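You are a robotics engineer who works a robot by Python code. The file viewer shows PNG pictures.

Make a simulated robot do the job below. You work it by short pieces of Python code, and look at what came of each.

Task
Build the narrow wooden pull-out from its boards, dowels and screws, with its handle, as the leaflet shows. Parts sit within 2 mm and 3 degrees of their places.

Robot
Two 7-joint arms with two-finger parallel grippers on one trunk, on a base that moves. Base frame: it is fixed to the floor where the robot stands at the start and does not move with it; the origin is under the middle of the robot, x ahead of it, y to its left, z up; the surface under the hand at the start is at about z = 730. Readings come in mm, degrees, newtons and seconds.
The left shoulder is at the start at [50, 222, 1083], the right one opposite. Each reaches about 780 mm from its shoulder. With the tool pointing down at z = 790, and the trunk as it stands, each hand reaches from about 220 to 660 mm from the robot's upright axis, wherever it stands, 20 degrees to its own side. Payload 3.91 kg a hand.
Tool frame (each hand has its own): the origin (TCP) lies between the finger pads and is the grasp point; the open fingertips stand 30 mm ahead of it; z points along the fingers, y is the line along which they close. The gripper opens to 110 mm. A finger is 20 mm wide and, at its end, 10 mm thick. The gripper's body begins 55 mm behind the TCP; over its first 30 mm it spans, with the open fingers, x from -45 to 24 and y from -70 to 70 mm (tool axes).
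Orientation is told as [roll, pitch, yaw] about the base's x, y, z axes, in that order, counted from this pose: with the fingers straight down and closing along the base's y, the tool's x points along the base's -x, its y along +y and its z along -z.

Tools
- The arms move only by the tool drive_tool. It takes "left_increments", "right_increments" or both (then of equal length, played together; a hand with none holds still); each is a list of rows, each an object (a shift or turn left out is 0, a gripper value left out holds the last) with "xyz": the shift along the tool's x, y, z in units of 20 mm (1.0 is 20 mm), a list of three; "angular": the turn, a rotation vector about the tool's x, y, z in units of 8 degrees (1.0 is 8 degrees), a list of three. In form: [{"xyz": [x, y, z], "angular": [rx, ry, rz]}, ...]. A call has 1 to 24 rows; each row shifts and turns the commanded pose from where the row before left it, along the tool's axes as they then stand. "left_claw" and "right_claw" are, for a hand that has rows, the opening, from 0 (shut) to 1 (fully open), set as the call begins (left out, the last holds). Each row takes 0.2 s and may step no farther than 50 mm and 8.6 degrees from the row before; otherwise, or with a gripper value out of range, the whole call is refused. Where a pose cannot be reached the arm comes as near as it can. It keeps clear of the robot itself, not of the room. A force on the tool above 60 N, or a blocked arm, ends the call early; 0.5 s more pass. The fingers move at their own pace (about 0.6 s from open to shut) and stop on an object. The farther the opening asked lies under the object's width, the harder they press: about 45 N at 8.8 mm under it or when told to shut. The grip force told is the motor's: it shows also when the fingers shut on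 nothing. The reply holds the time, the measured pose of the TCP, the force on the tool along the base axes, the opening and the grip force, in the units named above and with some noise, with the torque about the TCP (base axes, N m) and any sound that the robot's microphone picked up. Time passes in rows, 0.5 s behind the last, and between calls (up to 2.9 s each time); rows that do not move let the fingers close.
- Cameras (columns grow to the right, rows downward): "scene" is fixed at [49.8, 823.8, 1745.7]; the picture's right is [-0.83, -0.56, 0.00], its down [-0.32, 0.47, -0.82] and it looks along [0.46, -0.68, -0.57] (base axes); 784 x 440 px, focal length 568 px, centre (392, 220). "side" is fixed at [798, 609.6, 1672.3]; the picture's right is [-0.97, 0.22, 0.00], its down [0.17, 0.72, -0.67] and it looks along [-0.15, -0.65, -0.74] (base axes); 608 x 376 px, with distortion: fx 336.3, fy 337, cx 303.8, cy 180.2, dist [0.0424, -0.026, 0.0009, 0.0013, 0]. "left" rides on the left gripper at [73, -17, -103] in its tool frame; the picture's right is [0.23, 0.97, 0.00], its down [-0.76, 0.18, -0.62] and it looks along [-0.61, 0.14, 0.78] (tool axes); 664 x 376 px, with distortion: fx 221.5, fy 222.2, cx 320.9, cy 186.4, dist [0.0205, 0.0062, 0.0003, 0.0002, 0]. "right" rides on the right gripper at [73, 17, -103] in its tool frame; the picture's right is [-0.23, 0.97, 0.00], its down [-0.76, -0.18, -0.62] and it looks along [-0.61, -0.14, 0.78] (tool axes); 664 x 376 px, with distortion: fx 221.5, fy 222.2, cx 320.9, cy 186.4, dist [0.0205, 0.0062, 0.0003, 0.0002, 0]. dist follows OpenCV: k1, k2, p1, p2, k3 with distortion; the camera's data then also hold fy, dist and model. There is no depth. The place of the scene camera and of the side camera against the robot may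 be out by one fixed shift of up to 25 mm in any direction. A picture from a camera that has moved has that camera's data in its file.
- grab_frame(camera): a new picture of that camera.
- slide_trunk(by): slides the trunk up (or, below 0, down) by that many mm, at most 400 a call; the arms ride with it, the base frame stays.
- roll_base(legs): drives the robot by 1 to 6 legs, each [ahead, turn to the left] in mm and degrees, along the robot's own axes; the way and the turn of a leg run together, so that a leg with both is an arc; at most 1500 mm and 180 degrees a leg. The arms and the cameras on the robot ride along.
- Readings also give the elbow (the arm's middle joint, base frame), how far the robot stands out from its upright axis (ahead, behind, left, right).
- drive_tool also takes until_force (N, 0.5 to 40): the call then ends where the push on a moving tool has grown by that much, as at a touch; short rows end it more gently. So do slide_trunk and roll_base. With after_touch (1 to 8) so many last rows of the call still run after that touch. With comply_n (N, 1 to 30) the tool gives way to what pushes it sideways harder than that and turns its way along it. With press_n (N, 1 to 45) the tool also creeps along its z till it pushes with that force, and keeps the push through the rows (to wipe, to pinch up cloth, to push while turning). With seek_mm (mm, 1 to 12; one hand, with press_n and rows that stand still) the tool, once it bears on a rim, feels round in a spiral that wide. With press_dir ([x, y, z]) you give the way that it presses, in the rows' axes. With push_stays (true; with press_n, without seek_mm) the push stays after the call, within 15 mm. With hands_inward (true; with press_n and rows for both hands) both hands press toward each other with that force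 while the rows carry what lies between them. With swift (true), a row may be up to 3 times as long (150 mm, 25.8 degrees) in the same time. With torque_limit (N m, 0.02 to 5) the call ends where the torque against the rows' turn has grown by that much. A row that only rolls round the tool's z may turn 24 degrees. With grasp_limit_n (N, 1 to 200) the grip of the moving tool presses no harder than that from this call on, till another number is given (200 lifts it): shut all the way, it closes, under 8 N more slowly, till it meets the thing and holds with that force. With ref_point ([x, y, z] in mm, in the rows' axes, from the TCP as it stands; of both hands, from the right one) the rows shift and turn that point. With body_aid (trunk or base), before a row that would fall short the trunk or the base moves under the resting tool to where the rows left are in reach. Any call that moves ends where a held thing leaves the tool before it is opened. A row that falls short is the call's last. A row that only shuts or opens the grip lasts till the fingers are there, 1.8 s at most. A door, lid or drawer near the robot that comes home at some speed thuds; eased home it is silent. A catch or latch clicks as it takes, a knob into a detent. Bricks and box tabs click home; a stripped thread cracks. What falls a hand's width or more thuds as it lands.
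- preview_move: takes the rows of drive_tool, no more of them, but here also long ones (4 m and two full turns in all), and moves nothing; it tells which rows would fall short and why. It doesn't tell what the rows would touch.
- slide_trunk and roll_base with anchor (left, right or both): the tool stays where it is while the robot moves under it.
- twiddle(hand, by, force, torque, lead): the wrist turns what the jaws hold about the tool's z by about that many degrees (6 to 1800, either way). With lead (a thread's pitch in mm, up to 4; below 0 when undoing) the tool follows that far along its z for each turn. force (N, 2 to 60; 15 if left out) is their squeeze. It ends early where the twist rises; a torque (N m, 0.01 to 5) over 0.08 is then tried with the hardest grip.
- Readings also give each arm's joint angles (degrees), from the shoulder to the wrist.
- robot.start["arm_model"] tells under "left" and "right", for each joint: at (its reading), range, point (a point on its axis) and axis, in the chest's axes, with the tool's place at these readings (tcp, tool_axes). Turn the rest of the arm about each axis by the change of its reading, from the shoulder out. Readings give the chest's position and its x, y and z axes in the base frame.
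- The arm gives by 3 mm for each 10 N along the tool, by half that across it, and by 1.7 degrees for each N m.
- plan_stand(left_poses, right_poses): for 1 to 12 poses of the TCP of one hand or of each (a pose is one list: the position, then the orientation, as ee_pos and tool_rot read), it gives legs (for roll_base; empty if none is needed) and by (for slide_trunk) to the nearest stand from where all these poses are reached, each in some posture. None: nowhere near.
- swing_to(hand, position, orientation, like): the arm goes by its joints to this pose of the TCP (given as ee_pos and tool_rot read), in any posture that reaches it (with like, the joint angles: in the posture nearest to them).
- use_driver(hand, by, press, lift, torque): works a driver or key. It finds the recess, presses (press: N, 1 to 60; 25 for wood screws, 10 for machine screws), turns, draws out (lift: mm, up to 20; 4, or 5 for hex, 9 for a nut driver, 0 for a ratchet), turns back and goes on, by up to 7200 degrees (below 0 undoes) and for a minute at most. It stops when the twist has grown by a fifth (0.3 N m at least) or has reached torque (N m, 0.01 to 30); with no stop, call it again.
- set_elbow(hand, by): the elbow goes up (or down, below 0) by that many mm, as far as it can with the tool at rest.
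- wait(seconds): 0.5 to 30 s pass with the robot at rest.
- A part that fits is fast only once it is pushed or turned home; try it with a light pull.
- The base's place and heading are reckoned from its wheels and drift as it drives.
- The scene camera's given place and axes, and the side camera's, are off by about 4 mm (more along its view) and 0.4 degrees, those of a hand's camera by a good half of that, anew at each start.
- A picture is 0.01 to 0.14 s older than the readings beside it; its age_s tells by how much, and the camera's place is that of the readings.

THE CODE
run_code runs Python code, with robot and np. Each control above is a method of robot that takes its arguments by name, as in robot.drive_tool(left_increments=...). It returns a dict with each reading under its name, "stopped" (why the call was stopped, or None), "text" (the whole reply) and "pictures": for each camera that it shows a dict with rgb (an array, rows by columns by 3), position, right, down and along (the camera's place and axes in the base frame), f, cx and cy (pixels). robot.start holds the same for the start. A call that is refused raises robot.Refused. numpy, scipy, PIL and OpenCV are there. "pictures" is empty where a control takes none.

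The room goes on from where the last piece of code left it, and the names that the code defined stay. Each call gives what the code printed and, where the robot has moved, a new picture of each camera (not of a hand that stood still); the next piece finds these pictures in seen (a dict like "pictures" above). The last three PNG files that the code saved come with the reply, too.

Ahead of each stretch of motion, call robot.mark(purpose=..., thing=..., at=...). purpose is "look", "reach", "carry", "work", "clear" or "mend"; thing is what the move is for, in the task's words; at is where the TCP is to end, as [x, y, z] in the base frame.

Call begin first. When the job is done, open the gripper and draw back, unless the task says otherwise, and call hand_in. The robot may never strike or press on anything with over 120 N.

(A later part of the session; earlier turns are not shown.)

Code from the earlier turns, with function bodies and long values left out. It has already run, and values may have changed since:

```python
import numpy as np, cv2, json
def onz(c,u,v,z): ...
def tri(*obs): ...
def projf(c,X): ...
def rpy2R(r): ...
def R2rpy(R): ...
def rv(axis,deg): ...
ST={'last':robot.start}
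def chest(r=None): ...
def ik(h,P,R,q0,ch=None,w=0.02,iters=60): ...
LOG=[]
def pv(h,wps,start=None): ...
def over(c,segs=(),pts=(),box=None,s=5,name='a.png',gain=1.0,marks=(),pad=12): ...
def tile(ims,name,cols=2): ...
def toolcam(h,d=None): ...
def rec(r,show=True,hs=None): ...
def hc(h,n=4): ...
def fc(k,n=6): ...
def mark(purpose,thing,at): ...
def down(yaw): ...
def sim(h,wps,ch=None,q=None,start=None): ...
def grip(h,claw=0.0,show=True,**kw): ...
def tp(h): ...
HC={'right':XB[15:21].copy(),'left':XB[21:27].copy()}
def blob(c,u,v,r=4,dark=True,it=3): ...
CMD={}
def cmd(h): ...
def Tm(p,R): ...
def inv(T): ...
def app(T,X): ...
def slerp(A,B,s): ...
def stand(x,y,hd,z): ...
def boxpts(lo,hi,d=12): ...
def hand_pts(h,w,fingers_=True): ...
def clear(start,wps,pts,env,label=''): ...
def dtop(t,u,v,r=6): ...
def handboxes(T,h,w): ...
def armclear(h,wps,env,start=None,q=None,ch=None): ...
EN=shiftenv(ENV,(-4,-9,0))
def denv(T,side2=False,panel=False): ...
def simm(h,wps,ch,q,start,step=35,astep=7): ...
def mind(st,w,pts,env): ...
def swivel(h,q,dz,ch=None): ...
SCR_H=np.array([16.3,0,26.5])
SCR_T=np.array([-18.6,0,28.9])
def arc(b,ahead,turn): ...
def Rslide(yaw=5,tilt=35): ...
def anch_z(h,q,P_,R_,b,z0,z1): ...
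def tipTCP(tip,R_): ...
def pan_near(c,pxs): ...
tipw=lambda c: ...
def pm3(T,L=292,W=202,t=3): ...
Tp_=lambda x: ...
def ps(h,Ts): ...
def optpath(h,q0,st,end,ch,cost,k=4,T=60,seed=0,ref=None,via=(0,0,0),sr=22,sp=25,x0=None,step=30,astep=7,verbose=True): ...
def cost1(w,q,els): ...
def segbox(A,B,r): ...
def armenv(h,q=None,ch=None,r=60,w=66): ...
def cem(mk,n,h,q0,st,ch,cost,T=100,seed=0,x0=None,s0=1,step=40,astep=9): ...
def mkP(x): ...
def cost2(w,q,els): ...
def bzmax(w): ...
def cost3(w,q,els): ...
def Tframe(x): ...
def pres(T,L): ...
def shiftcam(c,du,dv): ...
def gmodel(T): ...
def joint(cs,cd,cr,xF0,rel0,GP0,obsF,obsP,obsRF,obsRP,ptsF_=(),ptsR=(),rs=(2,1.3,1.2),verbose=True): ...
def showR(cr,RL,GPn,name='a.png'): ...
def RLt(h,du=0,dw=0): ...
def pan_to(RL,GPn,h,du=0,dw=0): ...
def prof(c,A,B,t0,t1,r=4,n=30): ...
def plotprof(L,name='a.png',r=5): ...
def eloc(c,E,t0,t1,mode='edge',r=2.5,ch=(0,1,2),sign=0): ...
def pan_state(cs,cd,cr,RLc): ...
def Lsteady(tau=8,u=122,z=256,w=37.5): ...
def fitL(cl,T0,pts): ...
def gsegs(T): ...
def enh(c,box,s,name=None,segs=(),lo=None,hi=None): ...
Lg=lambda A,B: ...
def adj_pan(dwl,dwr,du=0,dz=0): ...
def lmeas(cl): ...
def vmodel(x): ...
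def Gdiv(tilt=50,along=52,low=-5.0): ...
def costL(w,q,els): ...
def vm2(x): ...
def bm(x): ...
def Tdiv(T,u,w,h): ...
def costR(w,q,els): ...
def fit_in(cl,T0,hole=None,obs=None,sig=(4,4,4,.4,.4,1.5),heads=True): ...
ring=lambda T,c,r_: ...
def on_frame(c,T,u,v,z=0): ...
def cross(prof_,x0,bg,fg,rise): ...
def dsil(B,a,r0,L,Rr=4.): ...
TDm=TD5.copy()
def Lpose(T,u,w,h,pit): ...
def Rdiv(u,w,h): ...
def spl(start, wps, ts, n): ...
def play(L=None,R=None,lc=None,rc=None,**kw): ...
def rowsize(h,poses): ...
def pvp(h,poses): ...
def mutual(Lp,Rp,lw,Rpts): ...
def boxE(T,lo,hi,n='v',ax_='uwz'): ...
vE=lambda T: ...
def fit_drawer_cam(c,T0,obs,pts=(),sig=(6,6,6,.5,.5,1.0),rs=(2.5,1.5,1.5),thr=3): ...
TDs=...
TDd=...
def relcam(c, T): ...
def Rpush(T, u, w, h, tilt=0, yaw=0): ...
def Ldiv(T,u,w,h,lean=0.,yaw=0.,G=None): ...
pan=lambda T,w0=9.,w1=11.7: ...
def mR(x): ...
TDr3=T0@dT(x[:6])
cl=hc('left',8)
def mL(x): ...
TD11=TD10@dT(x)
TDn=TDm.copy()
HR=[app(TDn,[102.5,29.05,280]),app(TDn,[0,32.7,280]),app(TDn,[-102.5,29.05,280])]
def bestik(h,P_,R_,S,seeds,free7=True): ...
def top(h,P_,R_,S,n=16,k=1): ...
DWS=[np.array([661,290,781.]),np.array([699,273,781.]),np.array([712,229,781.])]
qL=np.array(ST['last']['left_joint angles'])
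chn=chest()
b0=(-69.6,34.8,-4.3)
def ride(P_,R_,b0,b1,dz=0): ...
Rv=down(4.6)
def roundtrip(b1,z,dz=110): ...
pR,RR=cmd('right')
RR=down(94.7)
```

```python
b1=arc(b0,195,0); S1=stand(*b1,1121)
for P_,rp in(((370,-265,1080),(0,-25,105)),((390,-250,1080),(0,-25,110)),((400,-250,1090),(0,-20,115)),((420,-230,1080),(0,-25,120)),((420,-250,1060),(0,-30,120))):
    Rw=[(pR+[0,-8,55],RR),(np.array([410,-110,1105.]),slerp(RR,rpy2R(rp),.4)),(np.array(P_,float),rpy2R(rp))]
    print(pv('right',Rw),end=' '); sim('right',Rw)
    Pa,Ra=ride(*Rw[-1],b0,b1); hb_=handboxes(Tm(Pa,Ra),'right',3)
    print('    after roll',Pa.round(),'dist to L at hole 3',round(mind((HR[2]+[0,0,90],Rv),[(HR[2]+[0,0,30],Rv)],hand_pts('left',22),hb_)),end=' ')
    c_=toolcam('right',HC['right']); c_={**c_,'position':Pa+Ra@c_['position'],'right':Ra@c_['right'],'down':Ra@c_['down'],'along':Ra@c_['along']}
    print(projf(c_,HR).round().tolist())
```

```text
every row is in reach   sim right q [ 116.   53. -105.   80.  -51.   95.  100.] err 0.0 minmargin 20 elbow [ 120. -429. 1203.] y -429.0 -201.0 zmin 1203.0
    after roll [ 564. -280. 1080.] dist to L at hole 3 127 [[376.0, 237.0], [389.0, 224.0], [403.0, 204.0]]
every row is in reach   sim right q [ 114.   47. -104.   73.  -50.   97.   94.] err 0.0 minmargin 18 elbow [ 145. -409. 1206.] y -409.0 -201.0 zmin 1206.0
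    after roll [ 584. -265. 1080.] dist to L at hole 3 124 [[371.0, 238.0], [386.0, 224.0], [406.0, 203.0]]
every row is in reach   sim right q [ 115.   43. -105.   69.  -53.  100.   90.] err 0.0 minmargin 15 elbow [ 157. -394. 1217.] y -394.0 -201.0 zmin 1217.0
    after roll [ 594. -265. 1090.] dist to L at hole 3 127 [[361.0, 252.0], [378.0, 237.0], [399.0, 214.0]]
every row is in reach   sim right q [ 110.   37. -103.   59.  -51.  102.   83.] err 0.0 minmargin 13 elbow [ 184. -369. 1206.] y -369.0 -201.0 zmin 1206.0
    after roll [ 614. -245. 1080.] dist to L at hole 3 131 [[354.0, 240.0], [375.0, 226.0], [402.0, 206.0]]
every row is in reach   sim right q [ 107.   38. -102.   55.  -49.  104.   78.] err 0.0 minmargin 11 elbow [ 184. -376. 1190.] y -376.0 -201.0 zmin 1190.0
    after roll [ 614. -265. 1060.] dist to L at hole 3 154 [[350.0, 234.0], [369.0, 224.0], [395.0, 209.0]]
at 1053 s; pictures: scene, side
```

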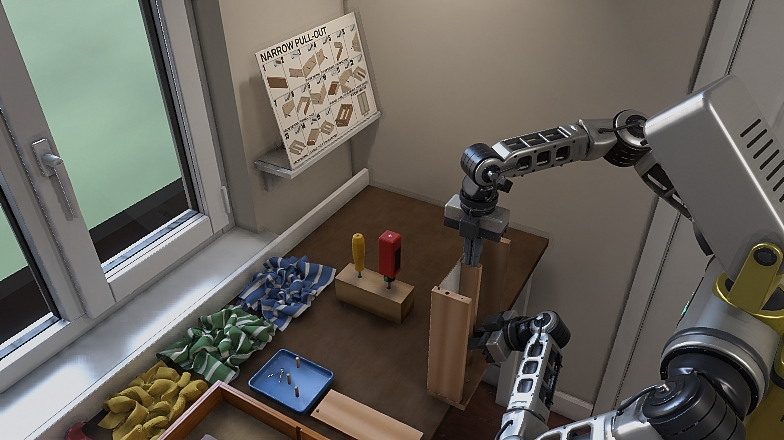

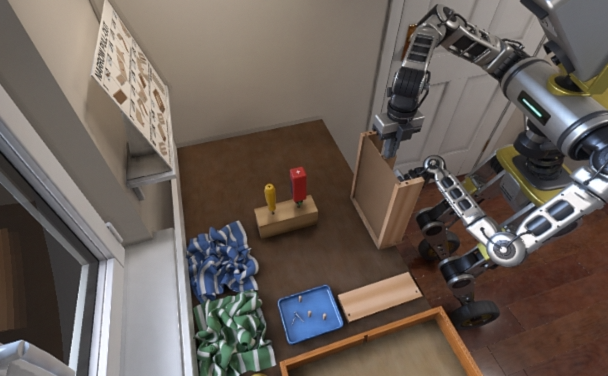

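```python
for P_,rp in(((370,-250,1085),(0,-55,105)),((385,-235,1085),(0,-55,110)),((385,-235,1100),(0,-50,110)),((400,-225,1085),(0,-55,105))):
    Rw=[(pR+[0,-8,55],RR),(np.array([408,-100,1112.]),slerp(RR,rpy2R(rp),.4)),(np.array(P_,float),rpy2R(rp))]
    print(pv('right',Rw),end=' '); sim('right',Rw)
    Pa,Ra=ride(*Rw[-1],b0,b1); hb_=handboxes(Tm(Pa,Ra),'right',3)
    print('    after roll',Pa.round(),'dist to L at hole 3',round(mind((HR[2]+[0,0,90],Rv),[(HR[2]+[0,0,30],Rv)],hand_pts('left',22),hb_)),end=' ')
    c_=toolcam('right',HC['right']); c_={**c_,'position':Pa+Ra@c_['position'],'right':Ra@c_['right'],'down':Ra@c_['down'],'along':Ra@c_['along']}
    print(projf(c_,HR).round().tolist(),c_['position'].round())
    clear((pR+[0,0,20],RR),Rw,hand_pts('right',3),denv(TDr3,True,True))
```

```text
every row is in reach   sim right q [101.  55. -95.  70. -30.  97.  93.] err 0.0 minmargin 18 elbow [ 126. -436. 1158.] y -436.0 -201.0 zmin 1158.0
    after roll [ 564. -265. 1085.] dist to L at hole 3 113 [[361.0, 142.0], [375.0, 133.0], [393.0, 119.0]] [ 580. -389. 1083.]
  clear  {'side2': (58, [409, -78, 1112]), 'panel': (20, [413, 17, 1075])}
every row is in reach   sim right q [100.  48. -94.  63. -30. 101.  90.] err 0.0 minmargin 14 elbow [ 154. -415. 1159.] y -415.0 -201.0 zmin 1159.0
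    after roll [ 579. -250. 1085.] dist to L at hole 3 112 [[354.0, 143.0], [371.0, 134.0], [394.0, 119.0]] [ 605. -372. 1083.]
  clear  {'side2': (58, [406, -111, 1110]), 'panel': (20, [413, 17, 1075])}
every row is in reach   sim right q [104.  48. -95.  64. -33. 102.  92.] err 0.0 minmargin 13 elbow [ 153. -412. 1174.] y -412.0 -201.0 zmin 1174.0
    after roll [ 579. -250. 1100.] dist to L at hole 3 110 [[355.0, 152.0], [371.0, 140.0], [393.0, 122.0]] [ 605. -372. 1109.]
  clear  {'side2': (58, [409, -78, 1112]), 'panel': (20, [413, 17, 1075])}
every row is in reach   sim right q [100.  48. -94.  63. -30.  97.  93.] err 0.0 minmargin 18 elbow [ 156. -413. 1159.] y -413.0 -201.0 zmin 1159.0
    after roll [ 594. -240. 1085.] dist to L at hole 3 116 [[377.0, 138.0], [396.0, 127.0], [423.0, 110.0]] [ 610. -364. 1083.]
  clear  {'side2': (58, [407, -110, 1110]), 'panel': (20, [413, 17, 1075])}
at 1053 s; pictures: scene, side
```

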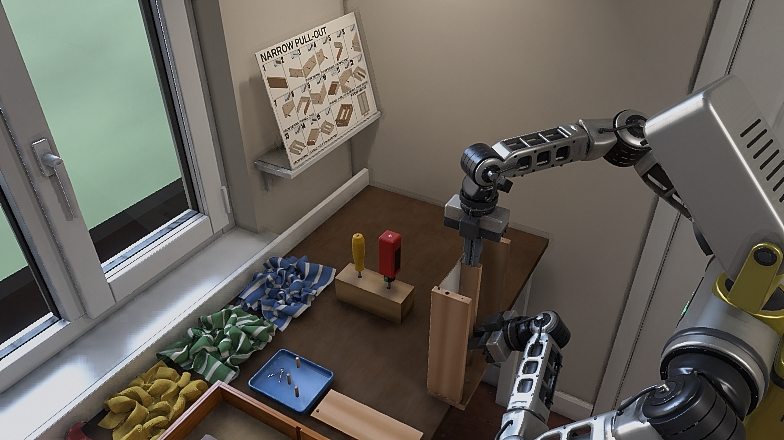

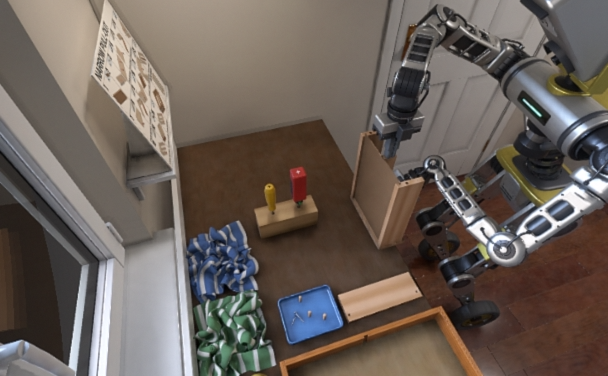

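```python
CMD.clear(); pR,_=cmd('right'); CMD['right']=(pR-[0,0,19],down(94.7))
park=(np.array([400,-225,1085.]),rpy2R([0,-55,105]))
Rw=[(pR+[0,0,12],RR),(pR+[0,-8,50],RR),(np.array([408,-100,1112.]),slerp(RR,park[1],.4)),park]
n=15; Rp=spl(cmd('right'),Rw,[.17,.33,.62,1],n); Lp=[cmd('left')]*n
print(rowsize('right',Rp),pvp('right',Rp))
mark('clear','divider',park[0])
r=play(Lp,Rp,lc=0.0)
pL,RL=cmd('left'); mark('work','divider',pL+[0,0,2])
r=play([(pL+[0,0,1.],RL),(pL+[0,0,2.2],RL)]+[(pL+[0,0,2.2],RL)]*3)
cl2=hc('left',8); cr=hc('right',6)
tile([enh(cl,(310,20,390,110),7),enh(cl2,(310,20,390,110),7)],'a.png'); over(cr,box=(0,0,664,376),s=2,name='b.png');
```

```text
(np.float64(31.1), np.float64(6.6)) every row is in reach
t=1057.0 stopped=None
  L p=[397.6  12.5 821.8] rpy=[ -0.1 -56.2   4.5] F=[-2.7, 1.2, 1.7] T=[0.0, 0.02, -0.01] w=14.6 g=45.0 q=[36, 12, -72, 102, -17, -91, 78] el=[179, 282, 886]
  R p=[ 400.9 -224.6 1083.3] rpy=[ -0.9 -55.2 105.7] F=[0.2, 0.1, -0.5] T=[0.0, -0.01, 0.02] w=2.6 g=0.0 q=[99, 49, -92, 65, -31, 96, 94] el=[153, -415, 1154]
  | stops so far: 2, the hardest at 65 N
  err left [-1.1  2.6 -0.6] 0.24
  err right [-0.9 -0.4  1.7] 0.54
t=1058.1 stopped=None
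  L p=[397.7  12.6 821.9] rpy=[ -0.1 -56.2   4.5] F=[-3.3, 1.3, -1.9] T=[-0.04, -0.02, 0.02] w=14.6 g=44.6 q=[36, 12, -72, 102, -17, -91, 78] el=[179, 282, 886]
  | stops so far: 2, the hardest at 65 N
  err left [-1.3  2.6  1.6] 0.3
at 1058 s; pictures: scene, right, left, side, a.png, b.png
```

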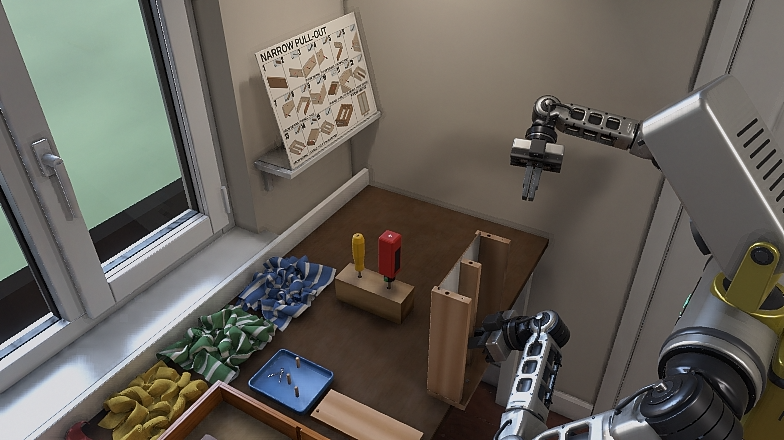

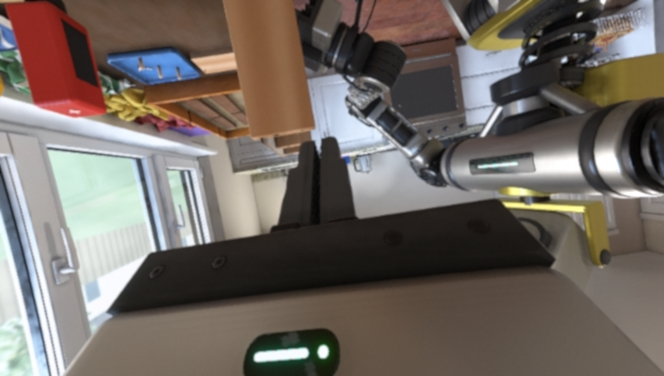

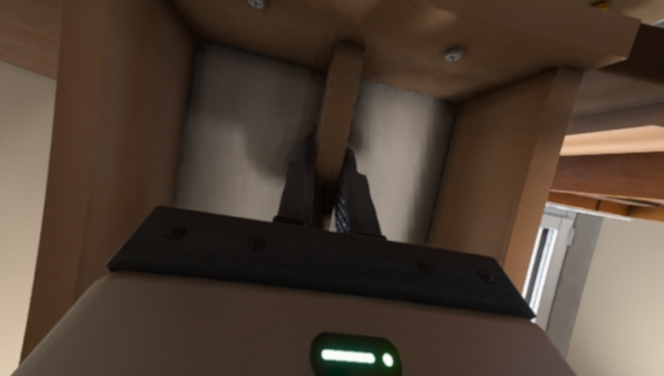

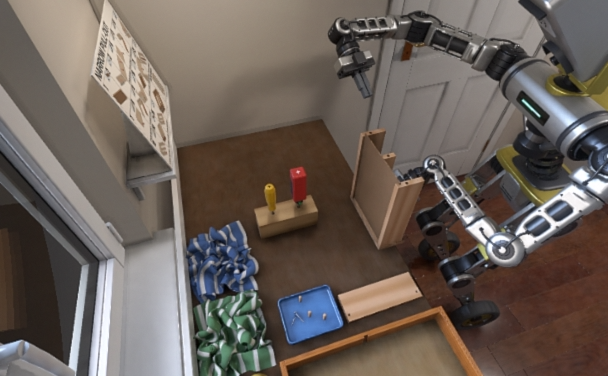

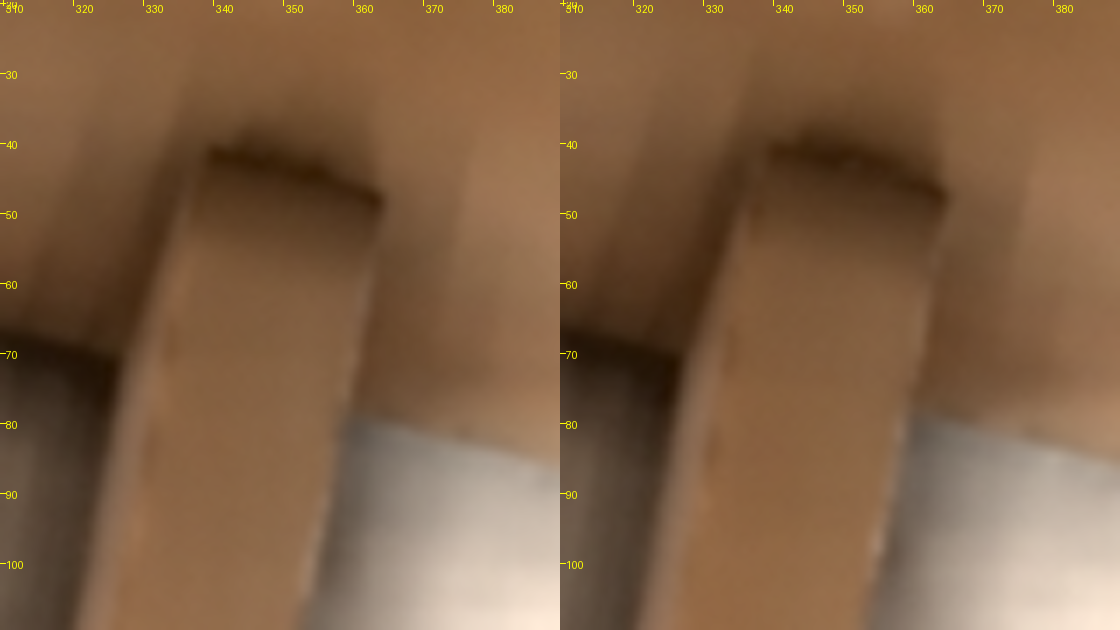

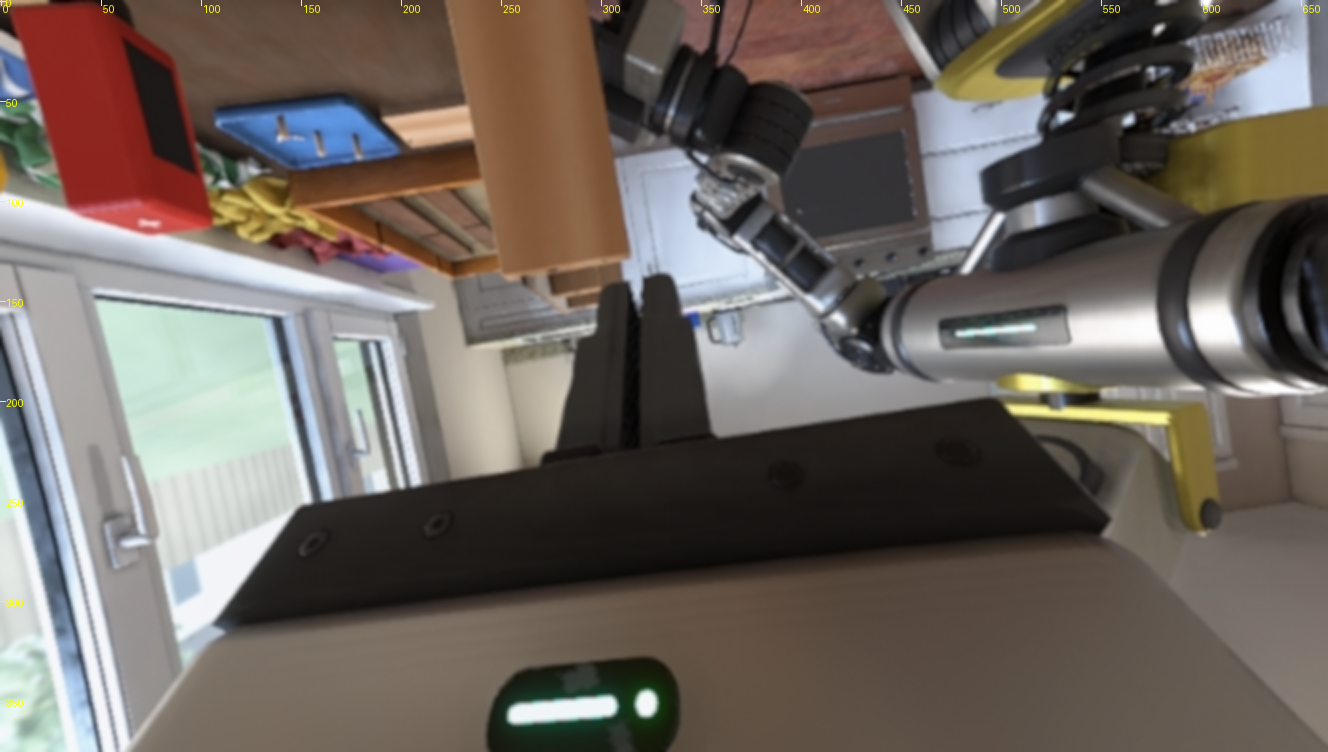

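```python
pL,RL=cmd('left')
r=play([(pL+[0,0,1.6],RL)]*4)
cl2=hc('left',8); tile([enh(cl,(310,20,390,110),7),enh(cl2,(310,20,390,110),7)],'a.png')
print({k:(np.round(v[0][:3,3]).tolist(),v[1],v[2]) for k,v in EN.items()})
hov=(DWS[0]+[0,0,75],Rv); pre=ride(*hov,b1,b0); print(pre[0])
Ed=dict(denv(TD11,True,True)); Ed['div']=(TD11,(-7.5,12.7,0),(7.5,52.7,280)); Ed['frame']=EN['frame']; Ed['table']=EN['table']
Lw=[Lpose(TD11,0,95,88,55),Lpose(TD11,25,128,100,52),(np.array([305,150,868.]),rpy2R([0,-42,5])),(np.array([350,255,875.]),rpy2R([0,-22,5])),pre]
Lp=spl(tp('left'),Lw,[.17,.3,.52,.74,1],17)
clear(tp('left'),Lp,hand_pts('left',24),Ed); armclear('left',Lp,Ed); sim('left',Lp)
print(rowsize('left',Lp),pvp('left',Lp))
```

```text
t=1059.0 stopped=None
  L p=[397.5  13.6 821.4] rpy=[ -0.1 -56.1   4.5] F=[-2.3, 0.6, -2.9] T=[-0.03, 0.0, 0.03] w=14.6 g=44.8 q=[36, 12, -72, 102, -17, -91, 78] el=[179, 282, 886]
  | stops so far: 2, the hardest at 65 N
  err left [-1.   1.5  3.7] 0.41
{'table': ([378.0, 91.0, 729.0], (0, -640, -25), (680, 900, 0)), 'wall': ([378.0, 91.0, 729.0], (-900, -700, -700), (800, -648, 1500)), 'block': ([691.0, -42.0, 729.0], (-96, -35, 0), (96, 35, 70)), 'yellow': ([741.0, -36.0, 729.0], (-20, -20, 70), (20, 20, 200)), 'red': ([649.0, -45.0, 729.0], (-24, -24, 70), (24, 26, 228)), 'frame': ([378.0, 91.0, 729.0], (0, 250, 0), (440, 900, 60)), 'tray': ([696.0, 270.0, 729.0], (-80, -62, 0), (80, 62, 20)), 'sides': ([461.0, -292.0, 729.0], (-38, -140, 0), (38, 140, 15)), 'back': ([494.0, 266.0, 729.0], (-110, -38, 0), (110, 38, 15))}
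[466.55 304.62 856.  ]
  clear  {'front': (51, [397, 14, 821]), 'side1': (26, [397, 14, 821]), 'side2': (24, [390, 13, 823]), 'panel': (6, [397, 14, 821]), 'div': (3, [382, 12, 825]), 'frame': (43, [467, 305, 856])}
  arm axis {} [  52.   38.  -39.   78.   55. -105.   30.] [206. 412. 984.]
  sim left q [  52.   38.  -39.   78.   55. -105.   30.] err 0.0 minmargin 4 elbow [206. 412. 984.] y 279.0 471.0 zmin 874.0
(np.float64(36.9), np.float64(5.9)) every row is in reach
at 1059 s; pictures: scene, side, a.png
```

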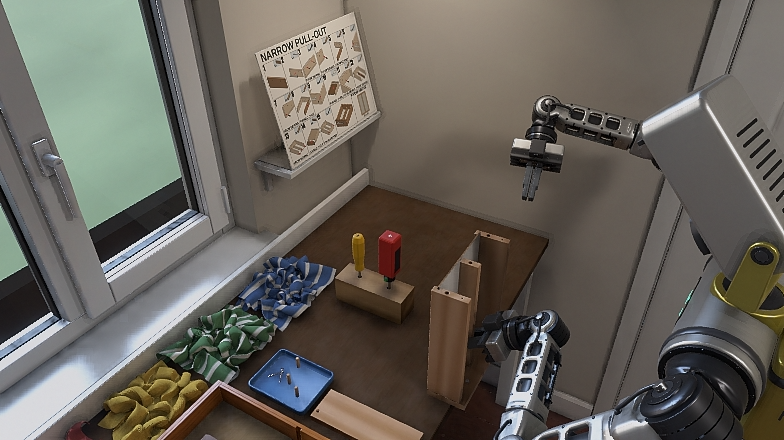

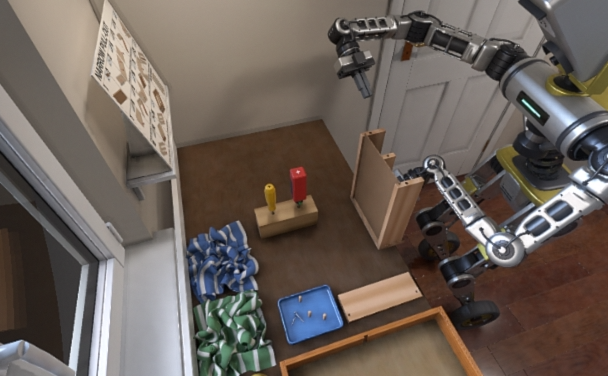

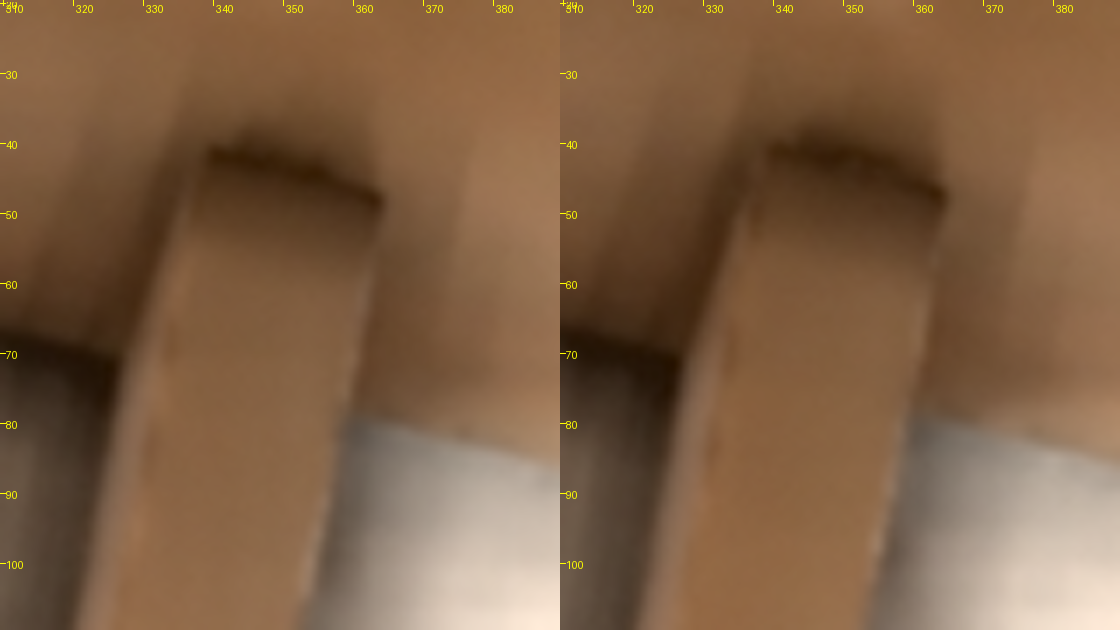

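```python
mark('clear','divider',Lw[1][0])
grip('left',0.28)
CMD.pop('left',None)
Lp=spl(cmd('left'),Lw,[.17,.3,.52,.74,1],17)
mark('reach','dowel',hov[0])
if pvp('left',Lp)=='every row is in reach':
    r=play(L=Lp)
cs=fc('scene'); cd=fc('side')
print(r['text'])
```

```text
t=1060.0 stopped=None
  L p=[396.7  14.6 822.7] rpy=[ -0.3 -56.4   4.6] F=[0.4, 0.0, -0.7] T=[0.0, 0.0, -0.03] w=30.2 g=0.1 q=[36, 12, -72, 102, -17, -91, 78] el=[175, 281, 887]
  | stops so far: 2, the hardest at 65 N
t=1063.9 stopped=None
  L p=[468.3 303.3 856.6] rpy=[-0.3  0.4  4.7] F=[0.3, -0.2, 0.0] T=[0.0, -0.06, -0.02] w=30.2 g=0.0 q=[52, 37, -38, 76, 54, -105, 29] el=[209, 408, 982]
  | stops so far: 2, the hardest at 65 N
  err left [-1.7  1.3 -0.6] 0.48
t: 1063.9
left_ee_pos: [468.1, 305.1, 856.5]
left_tool_rot: [-0.3, 0.4, 4.7]
left_ft_force: [0.3, -0.2, 0.0]
left_ft_torque: [0.0, -0.06, -0.02]
left_grip_width: 30.2
left_grasp_force: 0.0
left_joint angles: [52.1, 37.1, -38.3, 76.1, 54.3, -105.3, 29.2]
left_elbow: [209.7, 408.3, 982.6]
right_ee_pos: [399.2, -224.4, 1082.6]
right_tool_rot: [-0.6, -54.8, 105.6]
right_ft_force: [-0.8, 0.6, -0.8]
right_ft_torque: [0.0, -0.03, 0.0]
right_grip_width: 2.6
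right_grasp_force: 0.0
right_joint angles: [99.4, 48.7, -92.3, 64.7, -31.2, 96.2, 93.7]
right_elbow: [153.6, -415.5, 1154.8]
left joints allow a turn about the tool's z of: [200.0, -150.0]
trunk travel left (down, up): [-363.0, 120.0]
robot x, y, heading: [-68.1, 36.1, -4.1]
stands out: [588.0, 293.0, 464.0, 492.0]
chest position: [-72.2, 34.9, 1121.7]
chest axes: [[0.9975, -0.0708, 0.0003], [0.0708, 0.9975, -0.0001], [-0.0003, 0.0001, 1.0]]
stops so far: 2, the hardest at 65 N
at 1064 s; pictures: scene, left, side
```

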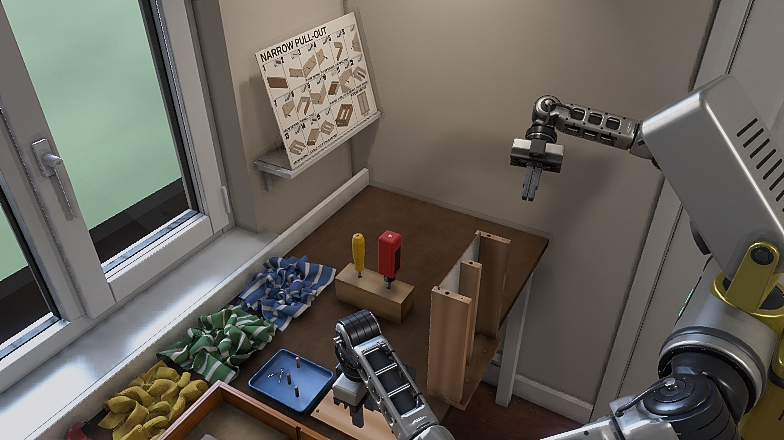

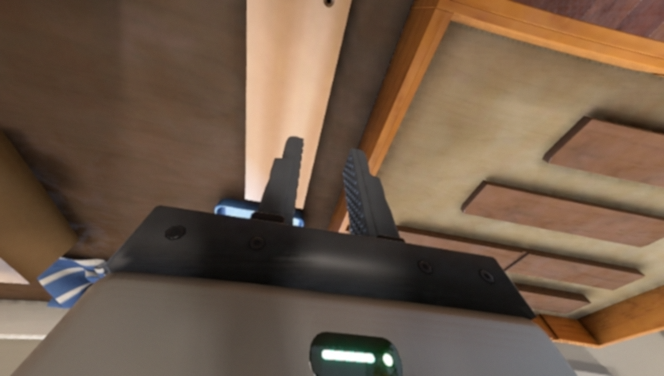

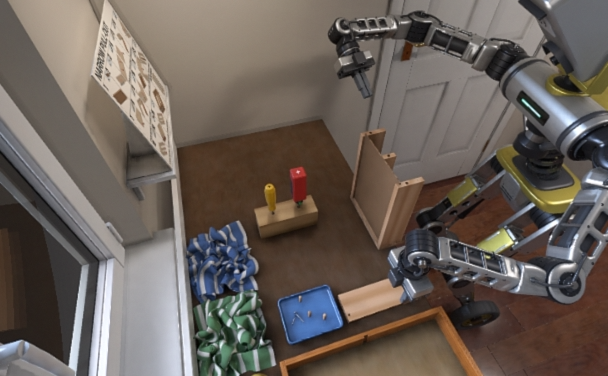

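```python
TDs=fit_drawer_cam(cs,TDs,[('az10',(.1,.9)),('aw11',(.1,.9)),('aw01',(.3,.9)),('az01',(.1,.5)),('fu10',(.1,.9)),('fw10',(.1,.9)),('bw01',(.2,.9))],[(102.5,29.05,280),(-102.5,29.05,280)])
TDd=fit_drawer_cam(cd,TDd,[('aw11',(.1,.9)),('aw01',(.3,.9)),('az11',(.1,.9)),('bz00',(.1,.9)),('bw01',(.1,.9)),('fu00',(.1,.9)),('au11',(.2,.8))],[(102.5,29.05,280),(-102.5,29.05,280)])
ks,kd=relcam(cs,TDs),relcam(cd,TDd)
for P_ in([102.5,29.05,280],[0,32.7,280],[-102.5,29.05,280]):
    a=blob(cs,*projf(ks,P_)[0],3); b=blob(cd,*projf(kd,P_)[0],3); X,res=tri((ks,*a),(kd,*b)); print(P_,X.round(1),res,onz(ks,*a,280).round(1),onz(kd,*b,280).round(1))
print(TDs[:3,3].round(1),R2rpy(TDs[:3,:3]@down(0)).round(1),TDd[:3,3].round(1),R2rpy(TDd[:3,:3]@down(0)).round(1))
mark('reach','dowel',hov[0])
r=rec(robot.roll_base(legs=[[195,0]])); CMD.clear()
print(r['robot x, y, heading'])
r=rec(robot.set_elbow(hand='left',by=170),True,['left']); CMD.clear()
cl=hc('left',8); over(cl,box=(0,0,664,376),s=2,name='a.png');
```

```text
fit [ 0.42  0.38  0.95 -0.11  0.03 -0.33] [('az10', 10, 0.01, 0.19), ('aw11', 10, 0.02, 0.06), ('aw01', 8, -0.04, 0.1), ('az01', 10, 0.02, 0.15), ('fu10', 10, 0.12, 0.56), ('fw10', 10, 0.01, 0.23), ('bw01', 10, 0.08, 0.06)]
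pts [[0.19, 0.07], [-0.36, 0.1]]
fit [-0.66  0.13 -0.47 -0.09  0.04 -0.06] [('aw11', 10, 0.11, 0.1), ('aw01', 9, -0.08, 0.07), ('az11', 10, -0.03, 0.1), ('bz00', 8, 0.01, 0.1), ('bw01', 10, -0.1, 0.44), ('fu00', 10, 0.0, 0.1), ('au11', 10, -0.05, 0.11)]
pts [[0.09, 0.08], [-0.06, -0.77]]
[102.5, 29.05, 280] [102.6  28.7 280.2] [0.1, 0.1] [102.5  28.7 280. ] [102.3  28.9 280. ]
[0, 32.7, 280] [ -0.1  32.5 280.1] [0.4, 0.4] [  0.3  32.5 280. ] [ -0.6  32.8 280. ]
[-102.5, 29.05, 280] [-102.5   29.4  277.7] [0.1, 0.1] [-99.6  30.4 280. ] [-100.    27.8  280. ]
[447.5  24.4 745.7] [-0.2  0.1 95.2] [446.3  23.  743.7] [-0.1 -0.2 94.9]
t=1065.7 stopped=None
  L p=[662.8 289.3 856.4] rpy=[0.  0.2 4.5] F=[0.0, 0.6, -0.7] T=[-0.02, -0.01, 0.01] w=30.2 g=0.0 q=[52, 37, -38, 76, 54, -105, 29] el=[402, 395, 983]
  R p=[ 595.5 -239.4 1081.1] rpy=[ -0.4 -54.9 105. ] F=[0.9, 0.0, -0.1] T=[0.07, 0.0, 0.0] w=2.6 g=0.0 q=[99, 49, -92, 65, -31, 96, 94] el=[346, -430, 1152]
  | stops so far: 2, the hardest at 65 N
[120.8, 22.0, -4.2]
t=1068.1 stopped=None
  L p=[663.3 289.4 856.4] rpy=[-0.   0.2  4.6] F=[0.8, 0.1, -0.2] T=[0.04, 0.0, -0.02] w=30.2 g=0.1 q=[100, 44, -123, 76, 104, -68, 36] el=[429, 417, 1150]
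  | stops so far: 2, the hardest at 65 N
at 1068 s; pictures: scene, right, left, side, a.png
```

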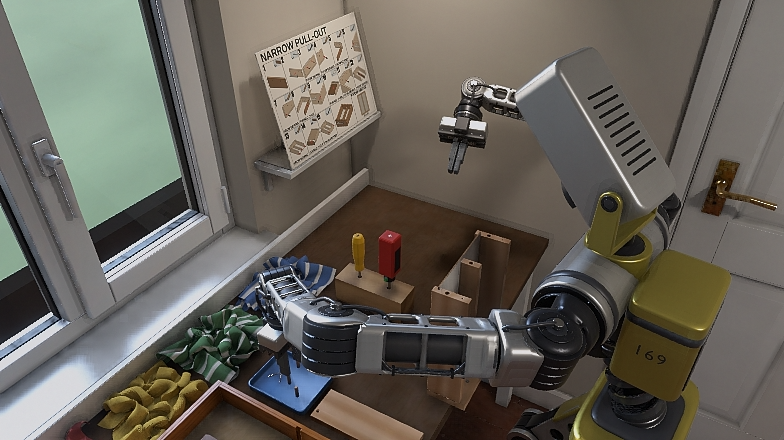

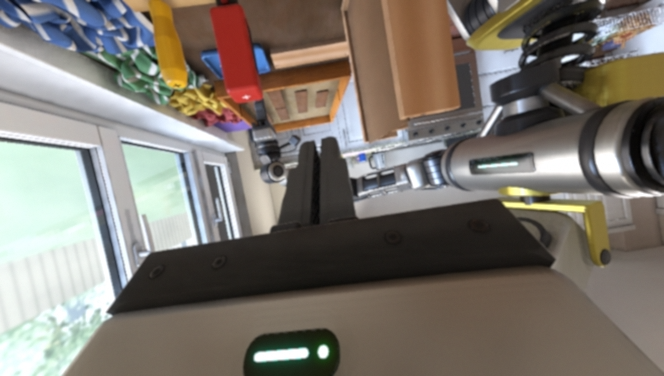

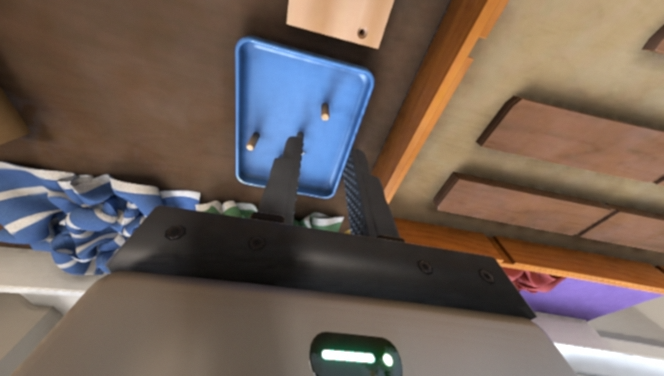

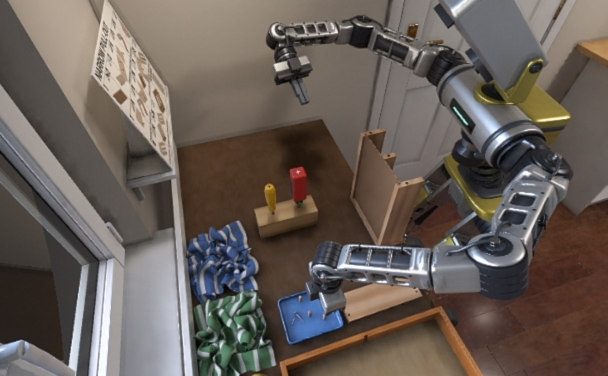

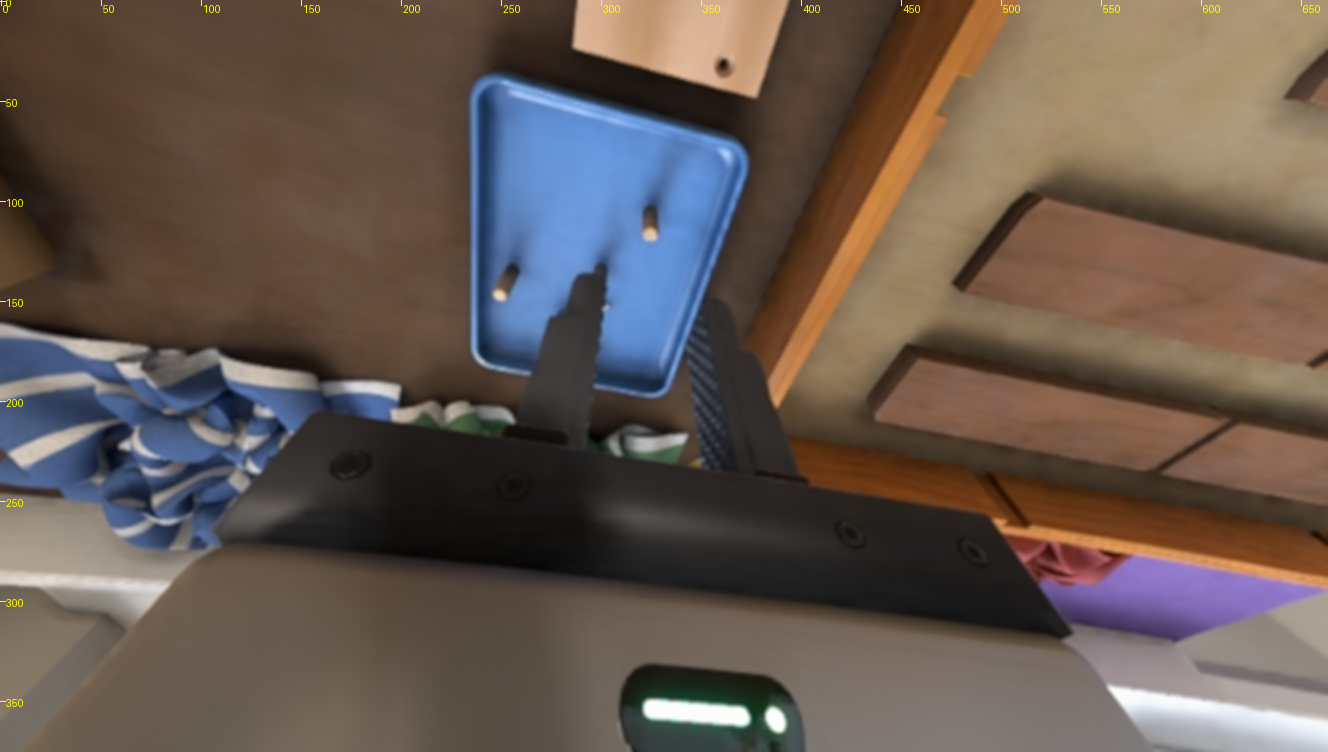

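```python
def dow_meas(cl,guess,zt=764.):
    u,v=projf(cl,[guess[0],guess[1],zt])[0]; t_=dtop(cl,u,v,6); t_=dtop(cl,*t_,5); X=onz(cl,*t_,zt); return t_,X
ims=[]
for g in((661,290),(712,229)):
    t_,X=dow_meas(cl,g); print(t_.round(1),X.round(1))
    segs=[ring(np.eye(4),X,2.6),ring(np.eye(4),X-[0,0,4],4),ring(np.eye(4),X-[0,0,26],4),ring(np.eye(4),X-[0,0,30],2.6)]
    bx=(int(t_[0])-16,int(t_[1])-26,int(t_[0])+20,int(t_[1])+12); ims+=[over(cl,segs=segs,box=bx,s=12,name=None),over(cl,box=bx,s=12,name=None)]
tile(ims,'a.png')
for e in LOG[203:209]: print(e['t'],e.get('left_true',(0,))[0],e['left_grip_width'],e['left_ft_force'])
```

```text
[324.6 116.8] [660.8 289.8 764. ]
[249.4 147.1] [711.7 229.2 764. ]
606.7 [653.47 227.39 790.17] 22.1 [-0.4, 0.9, 0.4]
611.9 0 22.1 [-1.0, -0.6, 0.2]
612.8 0 22.1 [0.5, -0.4, -0.4]
624.0 0 22.1 [-0.7, 0.6, 0.4]
624.6 [654.34 225.84 780.71] 6.4 [-0.7, -0.5, -0.2]
626.2 [652.25 225.82 851.94] 6.4 [0.0, -0.4, 0.7]
at 1068 s; pictures: a.png
```

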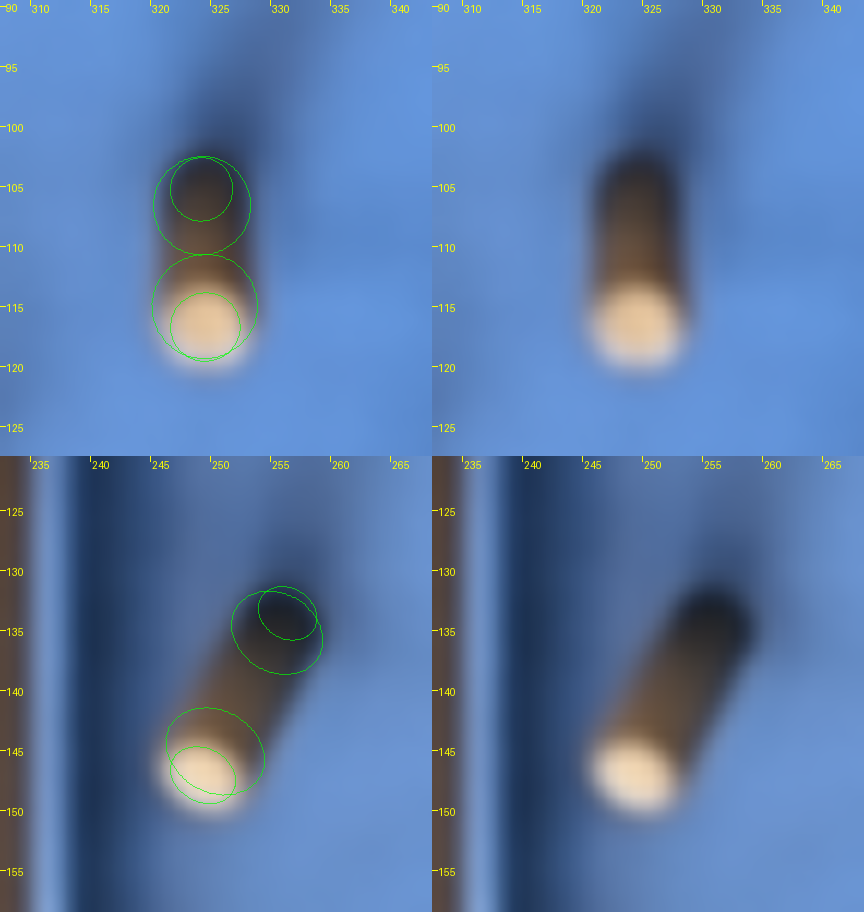

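```python
def pick_dowel(X):
    p,R=cmd('left'); off=p-tp('left')[0]
    tgt=np.array([X[0],X[1],782.])-Rv@np.array([0.3,0.5,0])
    Lp=spl((p,R),[(tgt+[0,0,28],Rv),(tgt,Rv)],[.55,1],6); Lp.append(Lp[-1])
    mark('reach','dowel',tgt); r=play(L=Lp,lc=0.2)
    return hc('left',6)
CMD.clear(); cl=pick_dowel([660.8,289.8])
t_,X=dow_meas(cl,(660.8,289.8)); print(t_,X.round(1),'in tool',app(inv(Tm(*cl['tcp'])),X).round(1))
over(cl,box=(280,100,380,190),s=9,name='a.png',segs=[ring(np.eye(4),[660.8,289.8,764],2.6),ring(np.eye(4),[660.8,289.8,738],4)]);
```

```text
t=1070.4 stopped=None
  L p=[661.  288.8 781.8] rpy=[0.  0.1 4.4] F=[0.2, 0.9, -0.4] T=[0.0, -0.02, -0.01] w=22.3 g=0.1 q=[91, 41, -124, 71, 103, -59, 36] el=[439, 401, 1113]
  | stops so far: 2, the hardest at 65 N
  err left [0.2 0.5 0.2] 0.18
[324.53 166.12] [661.8 289.5 764. ] in tool [-0.9  0.5 17.8]
at 1070 s; pictures: scene, left, side, a.png
```

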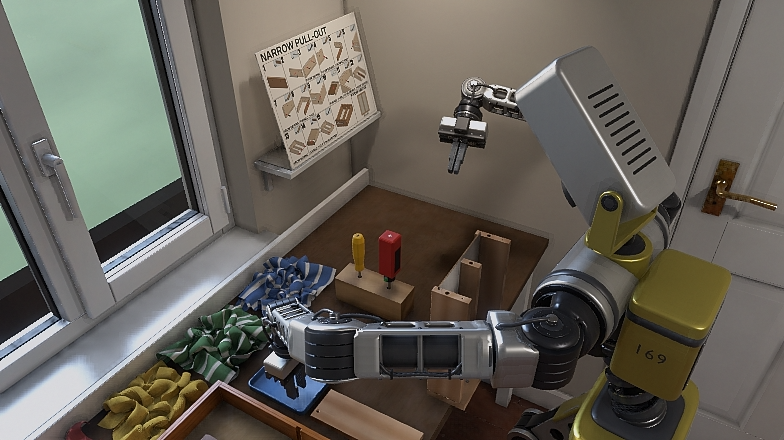

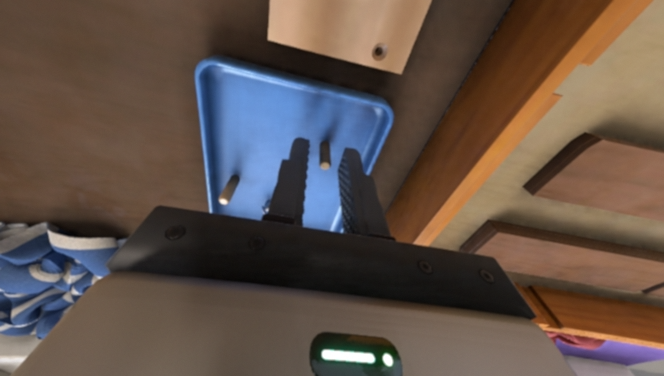

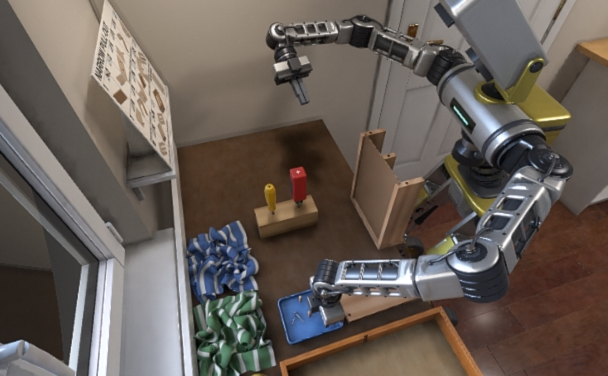

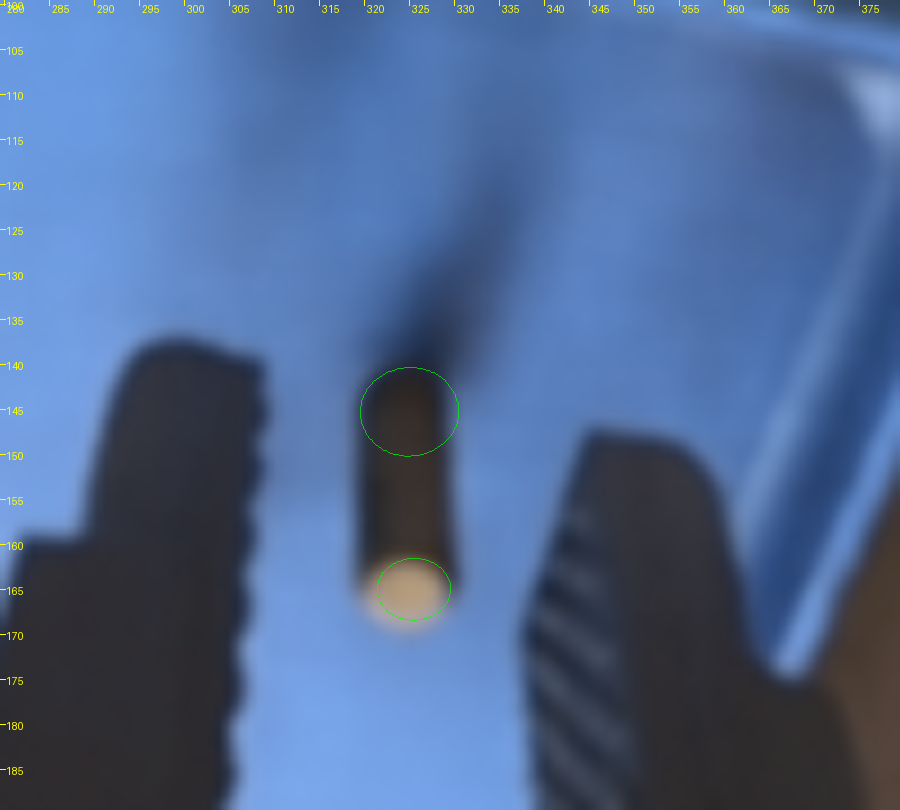

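```python
def Edraw(T,back=False):
    E=dict(denv(T,True,True)); E['div']=(T,(-7.5,12.7,0),(7.5,52.7,280))
    if back: E['backb']=(T,(-110,0,280),(110,75,295))
    return E
DP=np.vstack([hand_pts('left',7),boxpts((-4,-4,18),(4,4,48),4)])
def carry_path(H,gap=12,n=17):
    p,R=cmd('left'); tgt=H+[0,0,48+gap]
    w=[(p+[-2,-2,45],Rv),(p+(tgt-p)*[.2,.2,0]+[0,0,150],rpy2R([0,-5,4.6])),(p+(tgt-p)*[.5,.55,0]+[0,0,270],rpy2R([0,-8,4.6])),(tgt+[40,30,24],rpy2R([0,-2,4.6])),(tgt+[6,4,10],Rv),(tgt,Rv)]
    Lp=spl((p,R),w,[.13,.33,.56,.8,.92,1],n); return Lp+[Lp[-1]]
cl_pick=cl
grip('left',0.0); cl_pick2=hc('left',6)
Lp=carry_path(HR[2])
print(rowsize('left',Lp),pvp('left',Lp)); sim('left',Lp)
Ee={**Edraw(TDn),**{k:EN[k] for k in('red','yellow','frame')},**handboxes(Tm(*tp('right')),'right',3)}
clear(cmd('left'),Lp,DP,Ee); armclear('left',Lp,Ee)
tile([enh(cl_pick,(305,125,345,180),12),enh(cl_pick2,(305,125,345,180),12)],'a.png')
```

```text
t=1071.0 stopped=None
  L p=[662.  290.9 782.2] rpy=[0.1 0.  4.5] F=[-0.3, -1.0, 0.5] T=[0.04, 0.01, 0.0] w=6.1 g=45.0 q=[91, 41, -124, 71, 103, -59, 35] el=[439, 401, 1115]
  | stops so far: 2, the hardest at 65 N
(np.float64(52.0), np.float64(1.9)) every row is in reach
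  sim left q [129.  -0. -98.  94. 129. -81.  97.] err 0.0 minmargin 23 elbow [ 420.  201. 1308.] y 201.0 424.0 zmin 1126.0
  clear  {'side1': (58, [587, 165, 985]), 'side2': (12, [425, -86, 1085]), 'panel': (14, [425, -86, 1085]), 'frame': (48, [661, 289, 782])}
  arm axis {} [129.  -0. -98.  94. 129. -81.  97.] [ 420.  201. 1308.]
at 1071 s; pictures: scene, left, side, a.png
```

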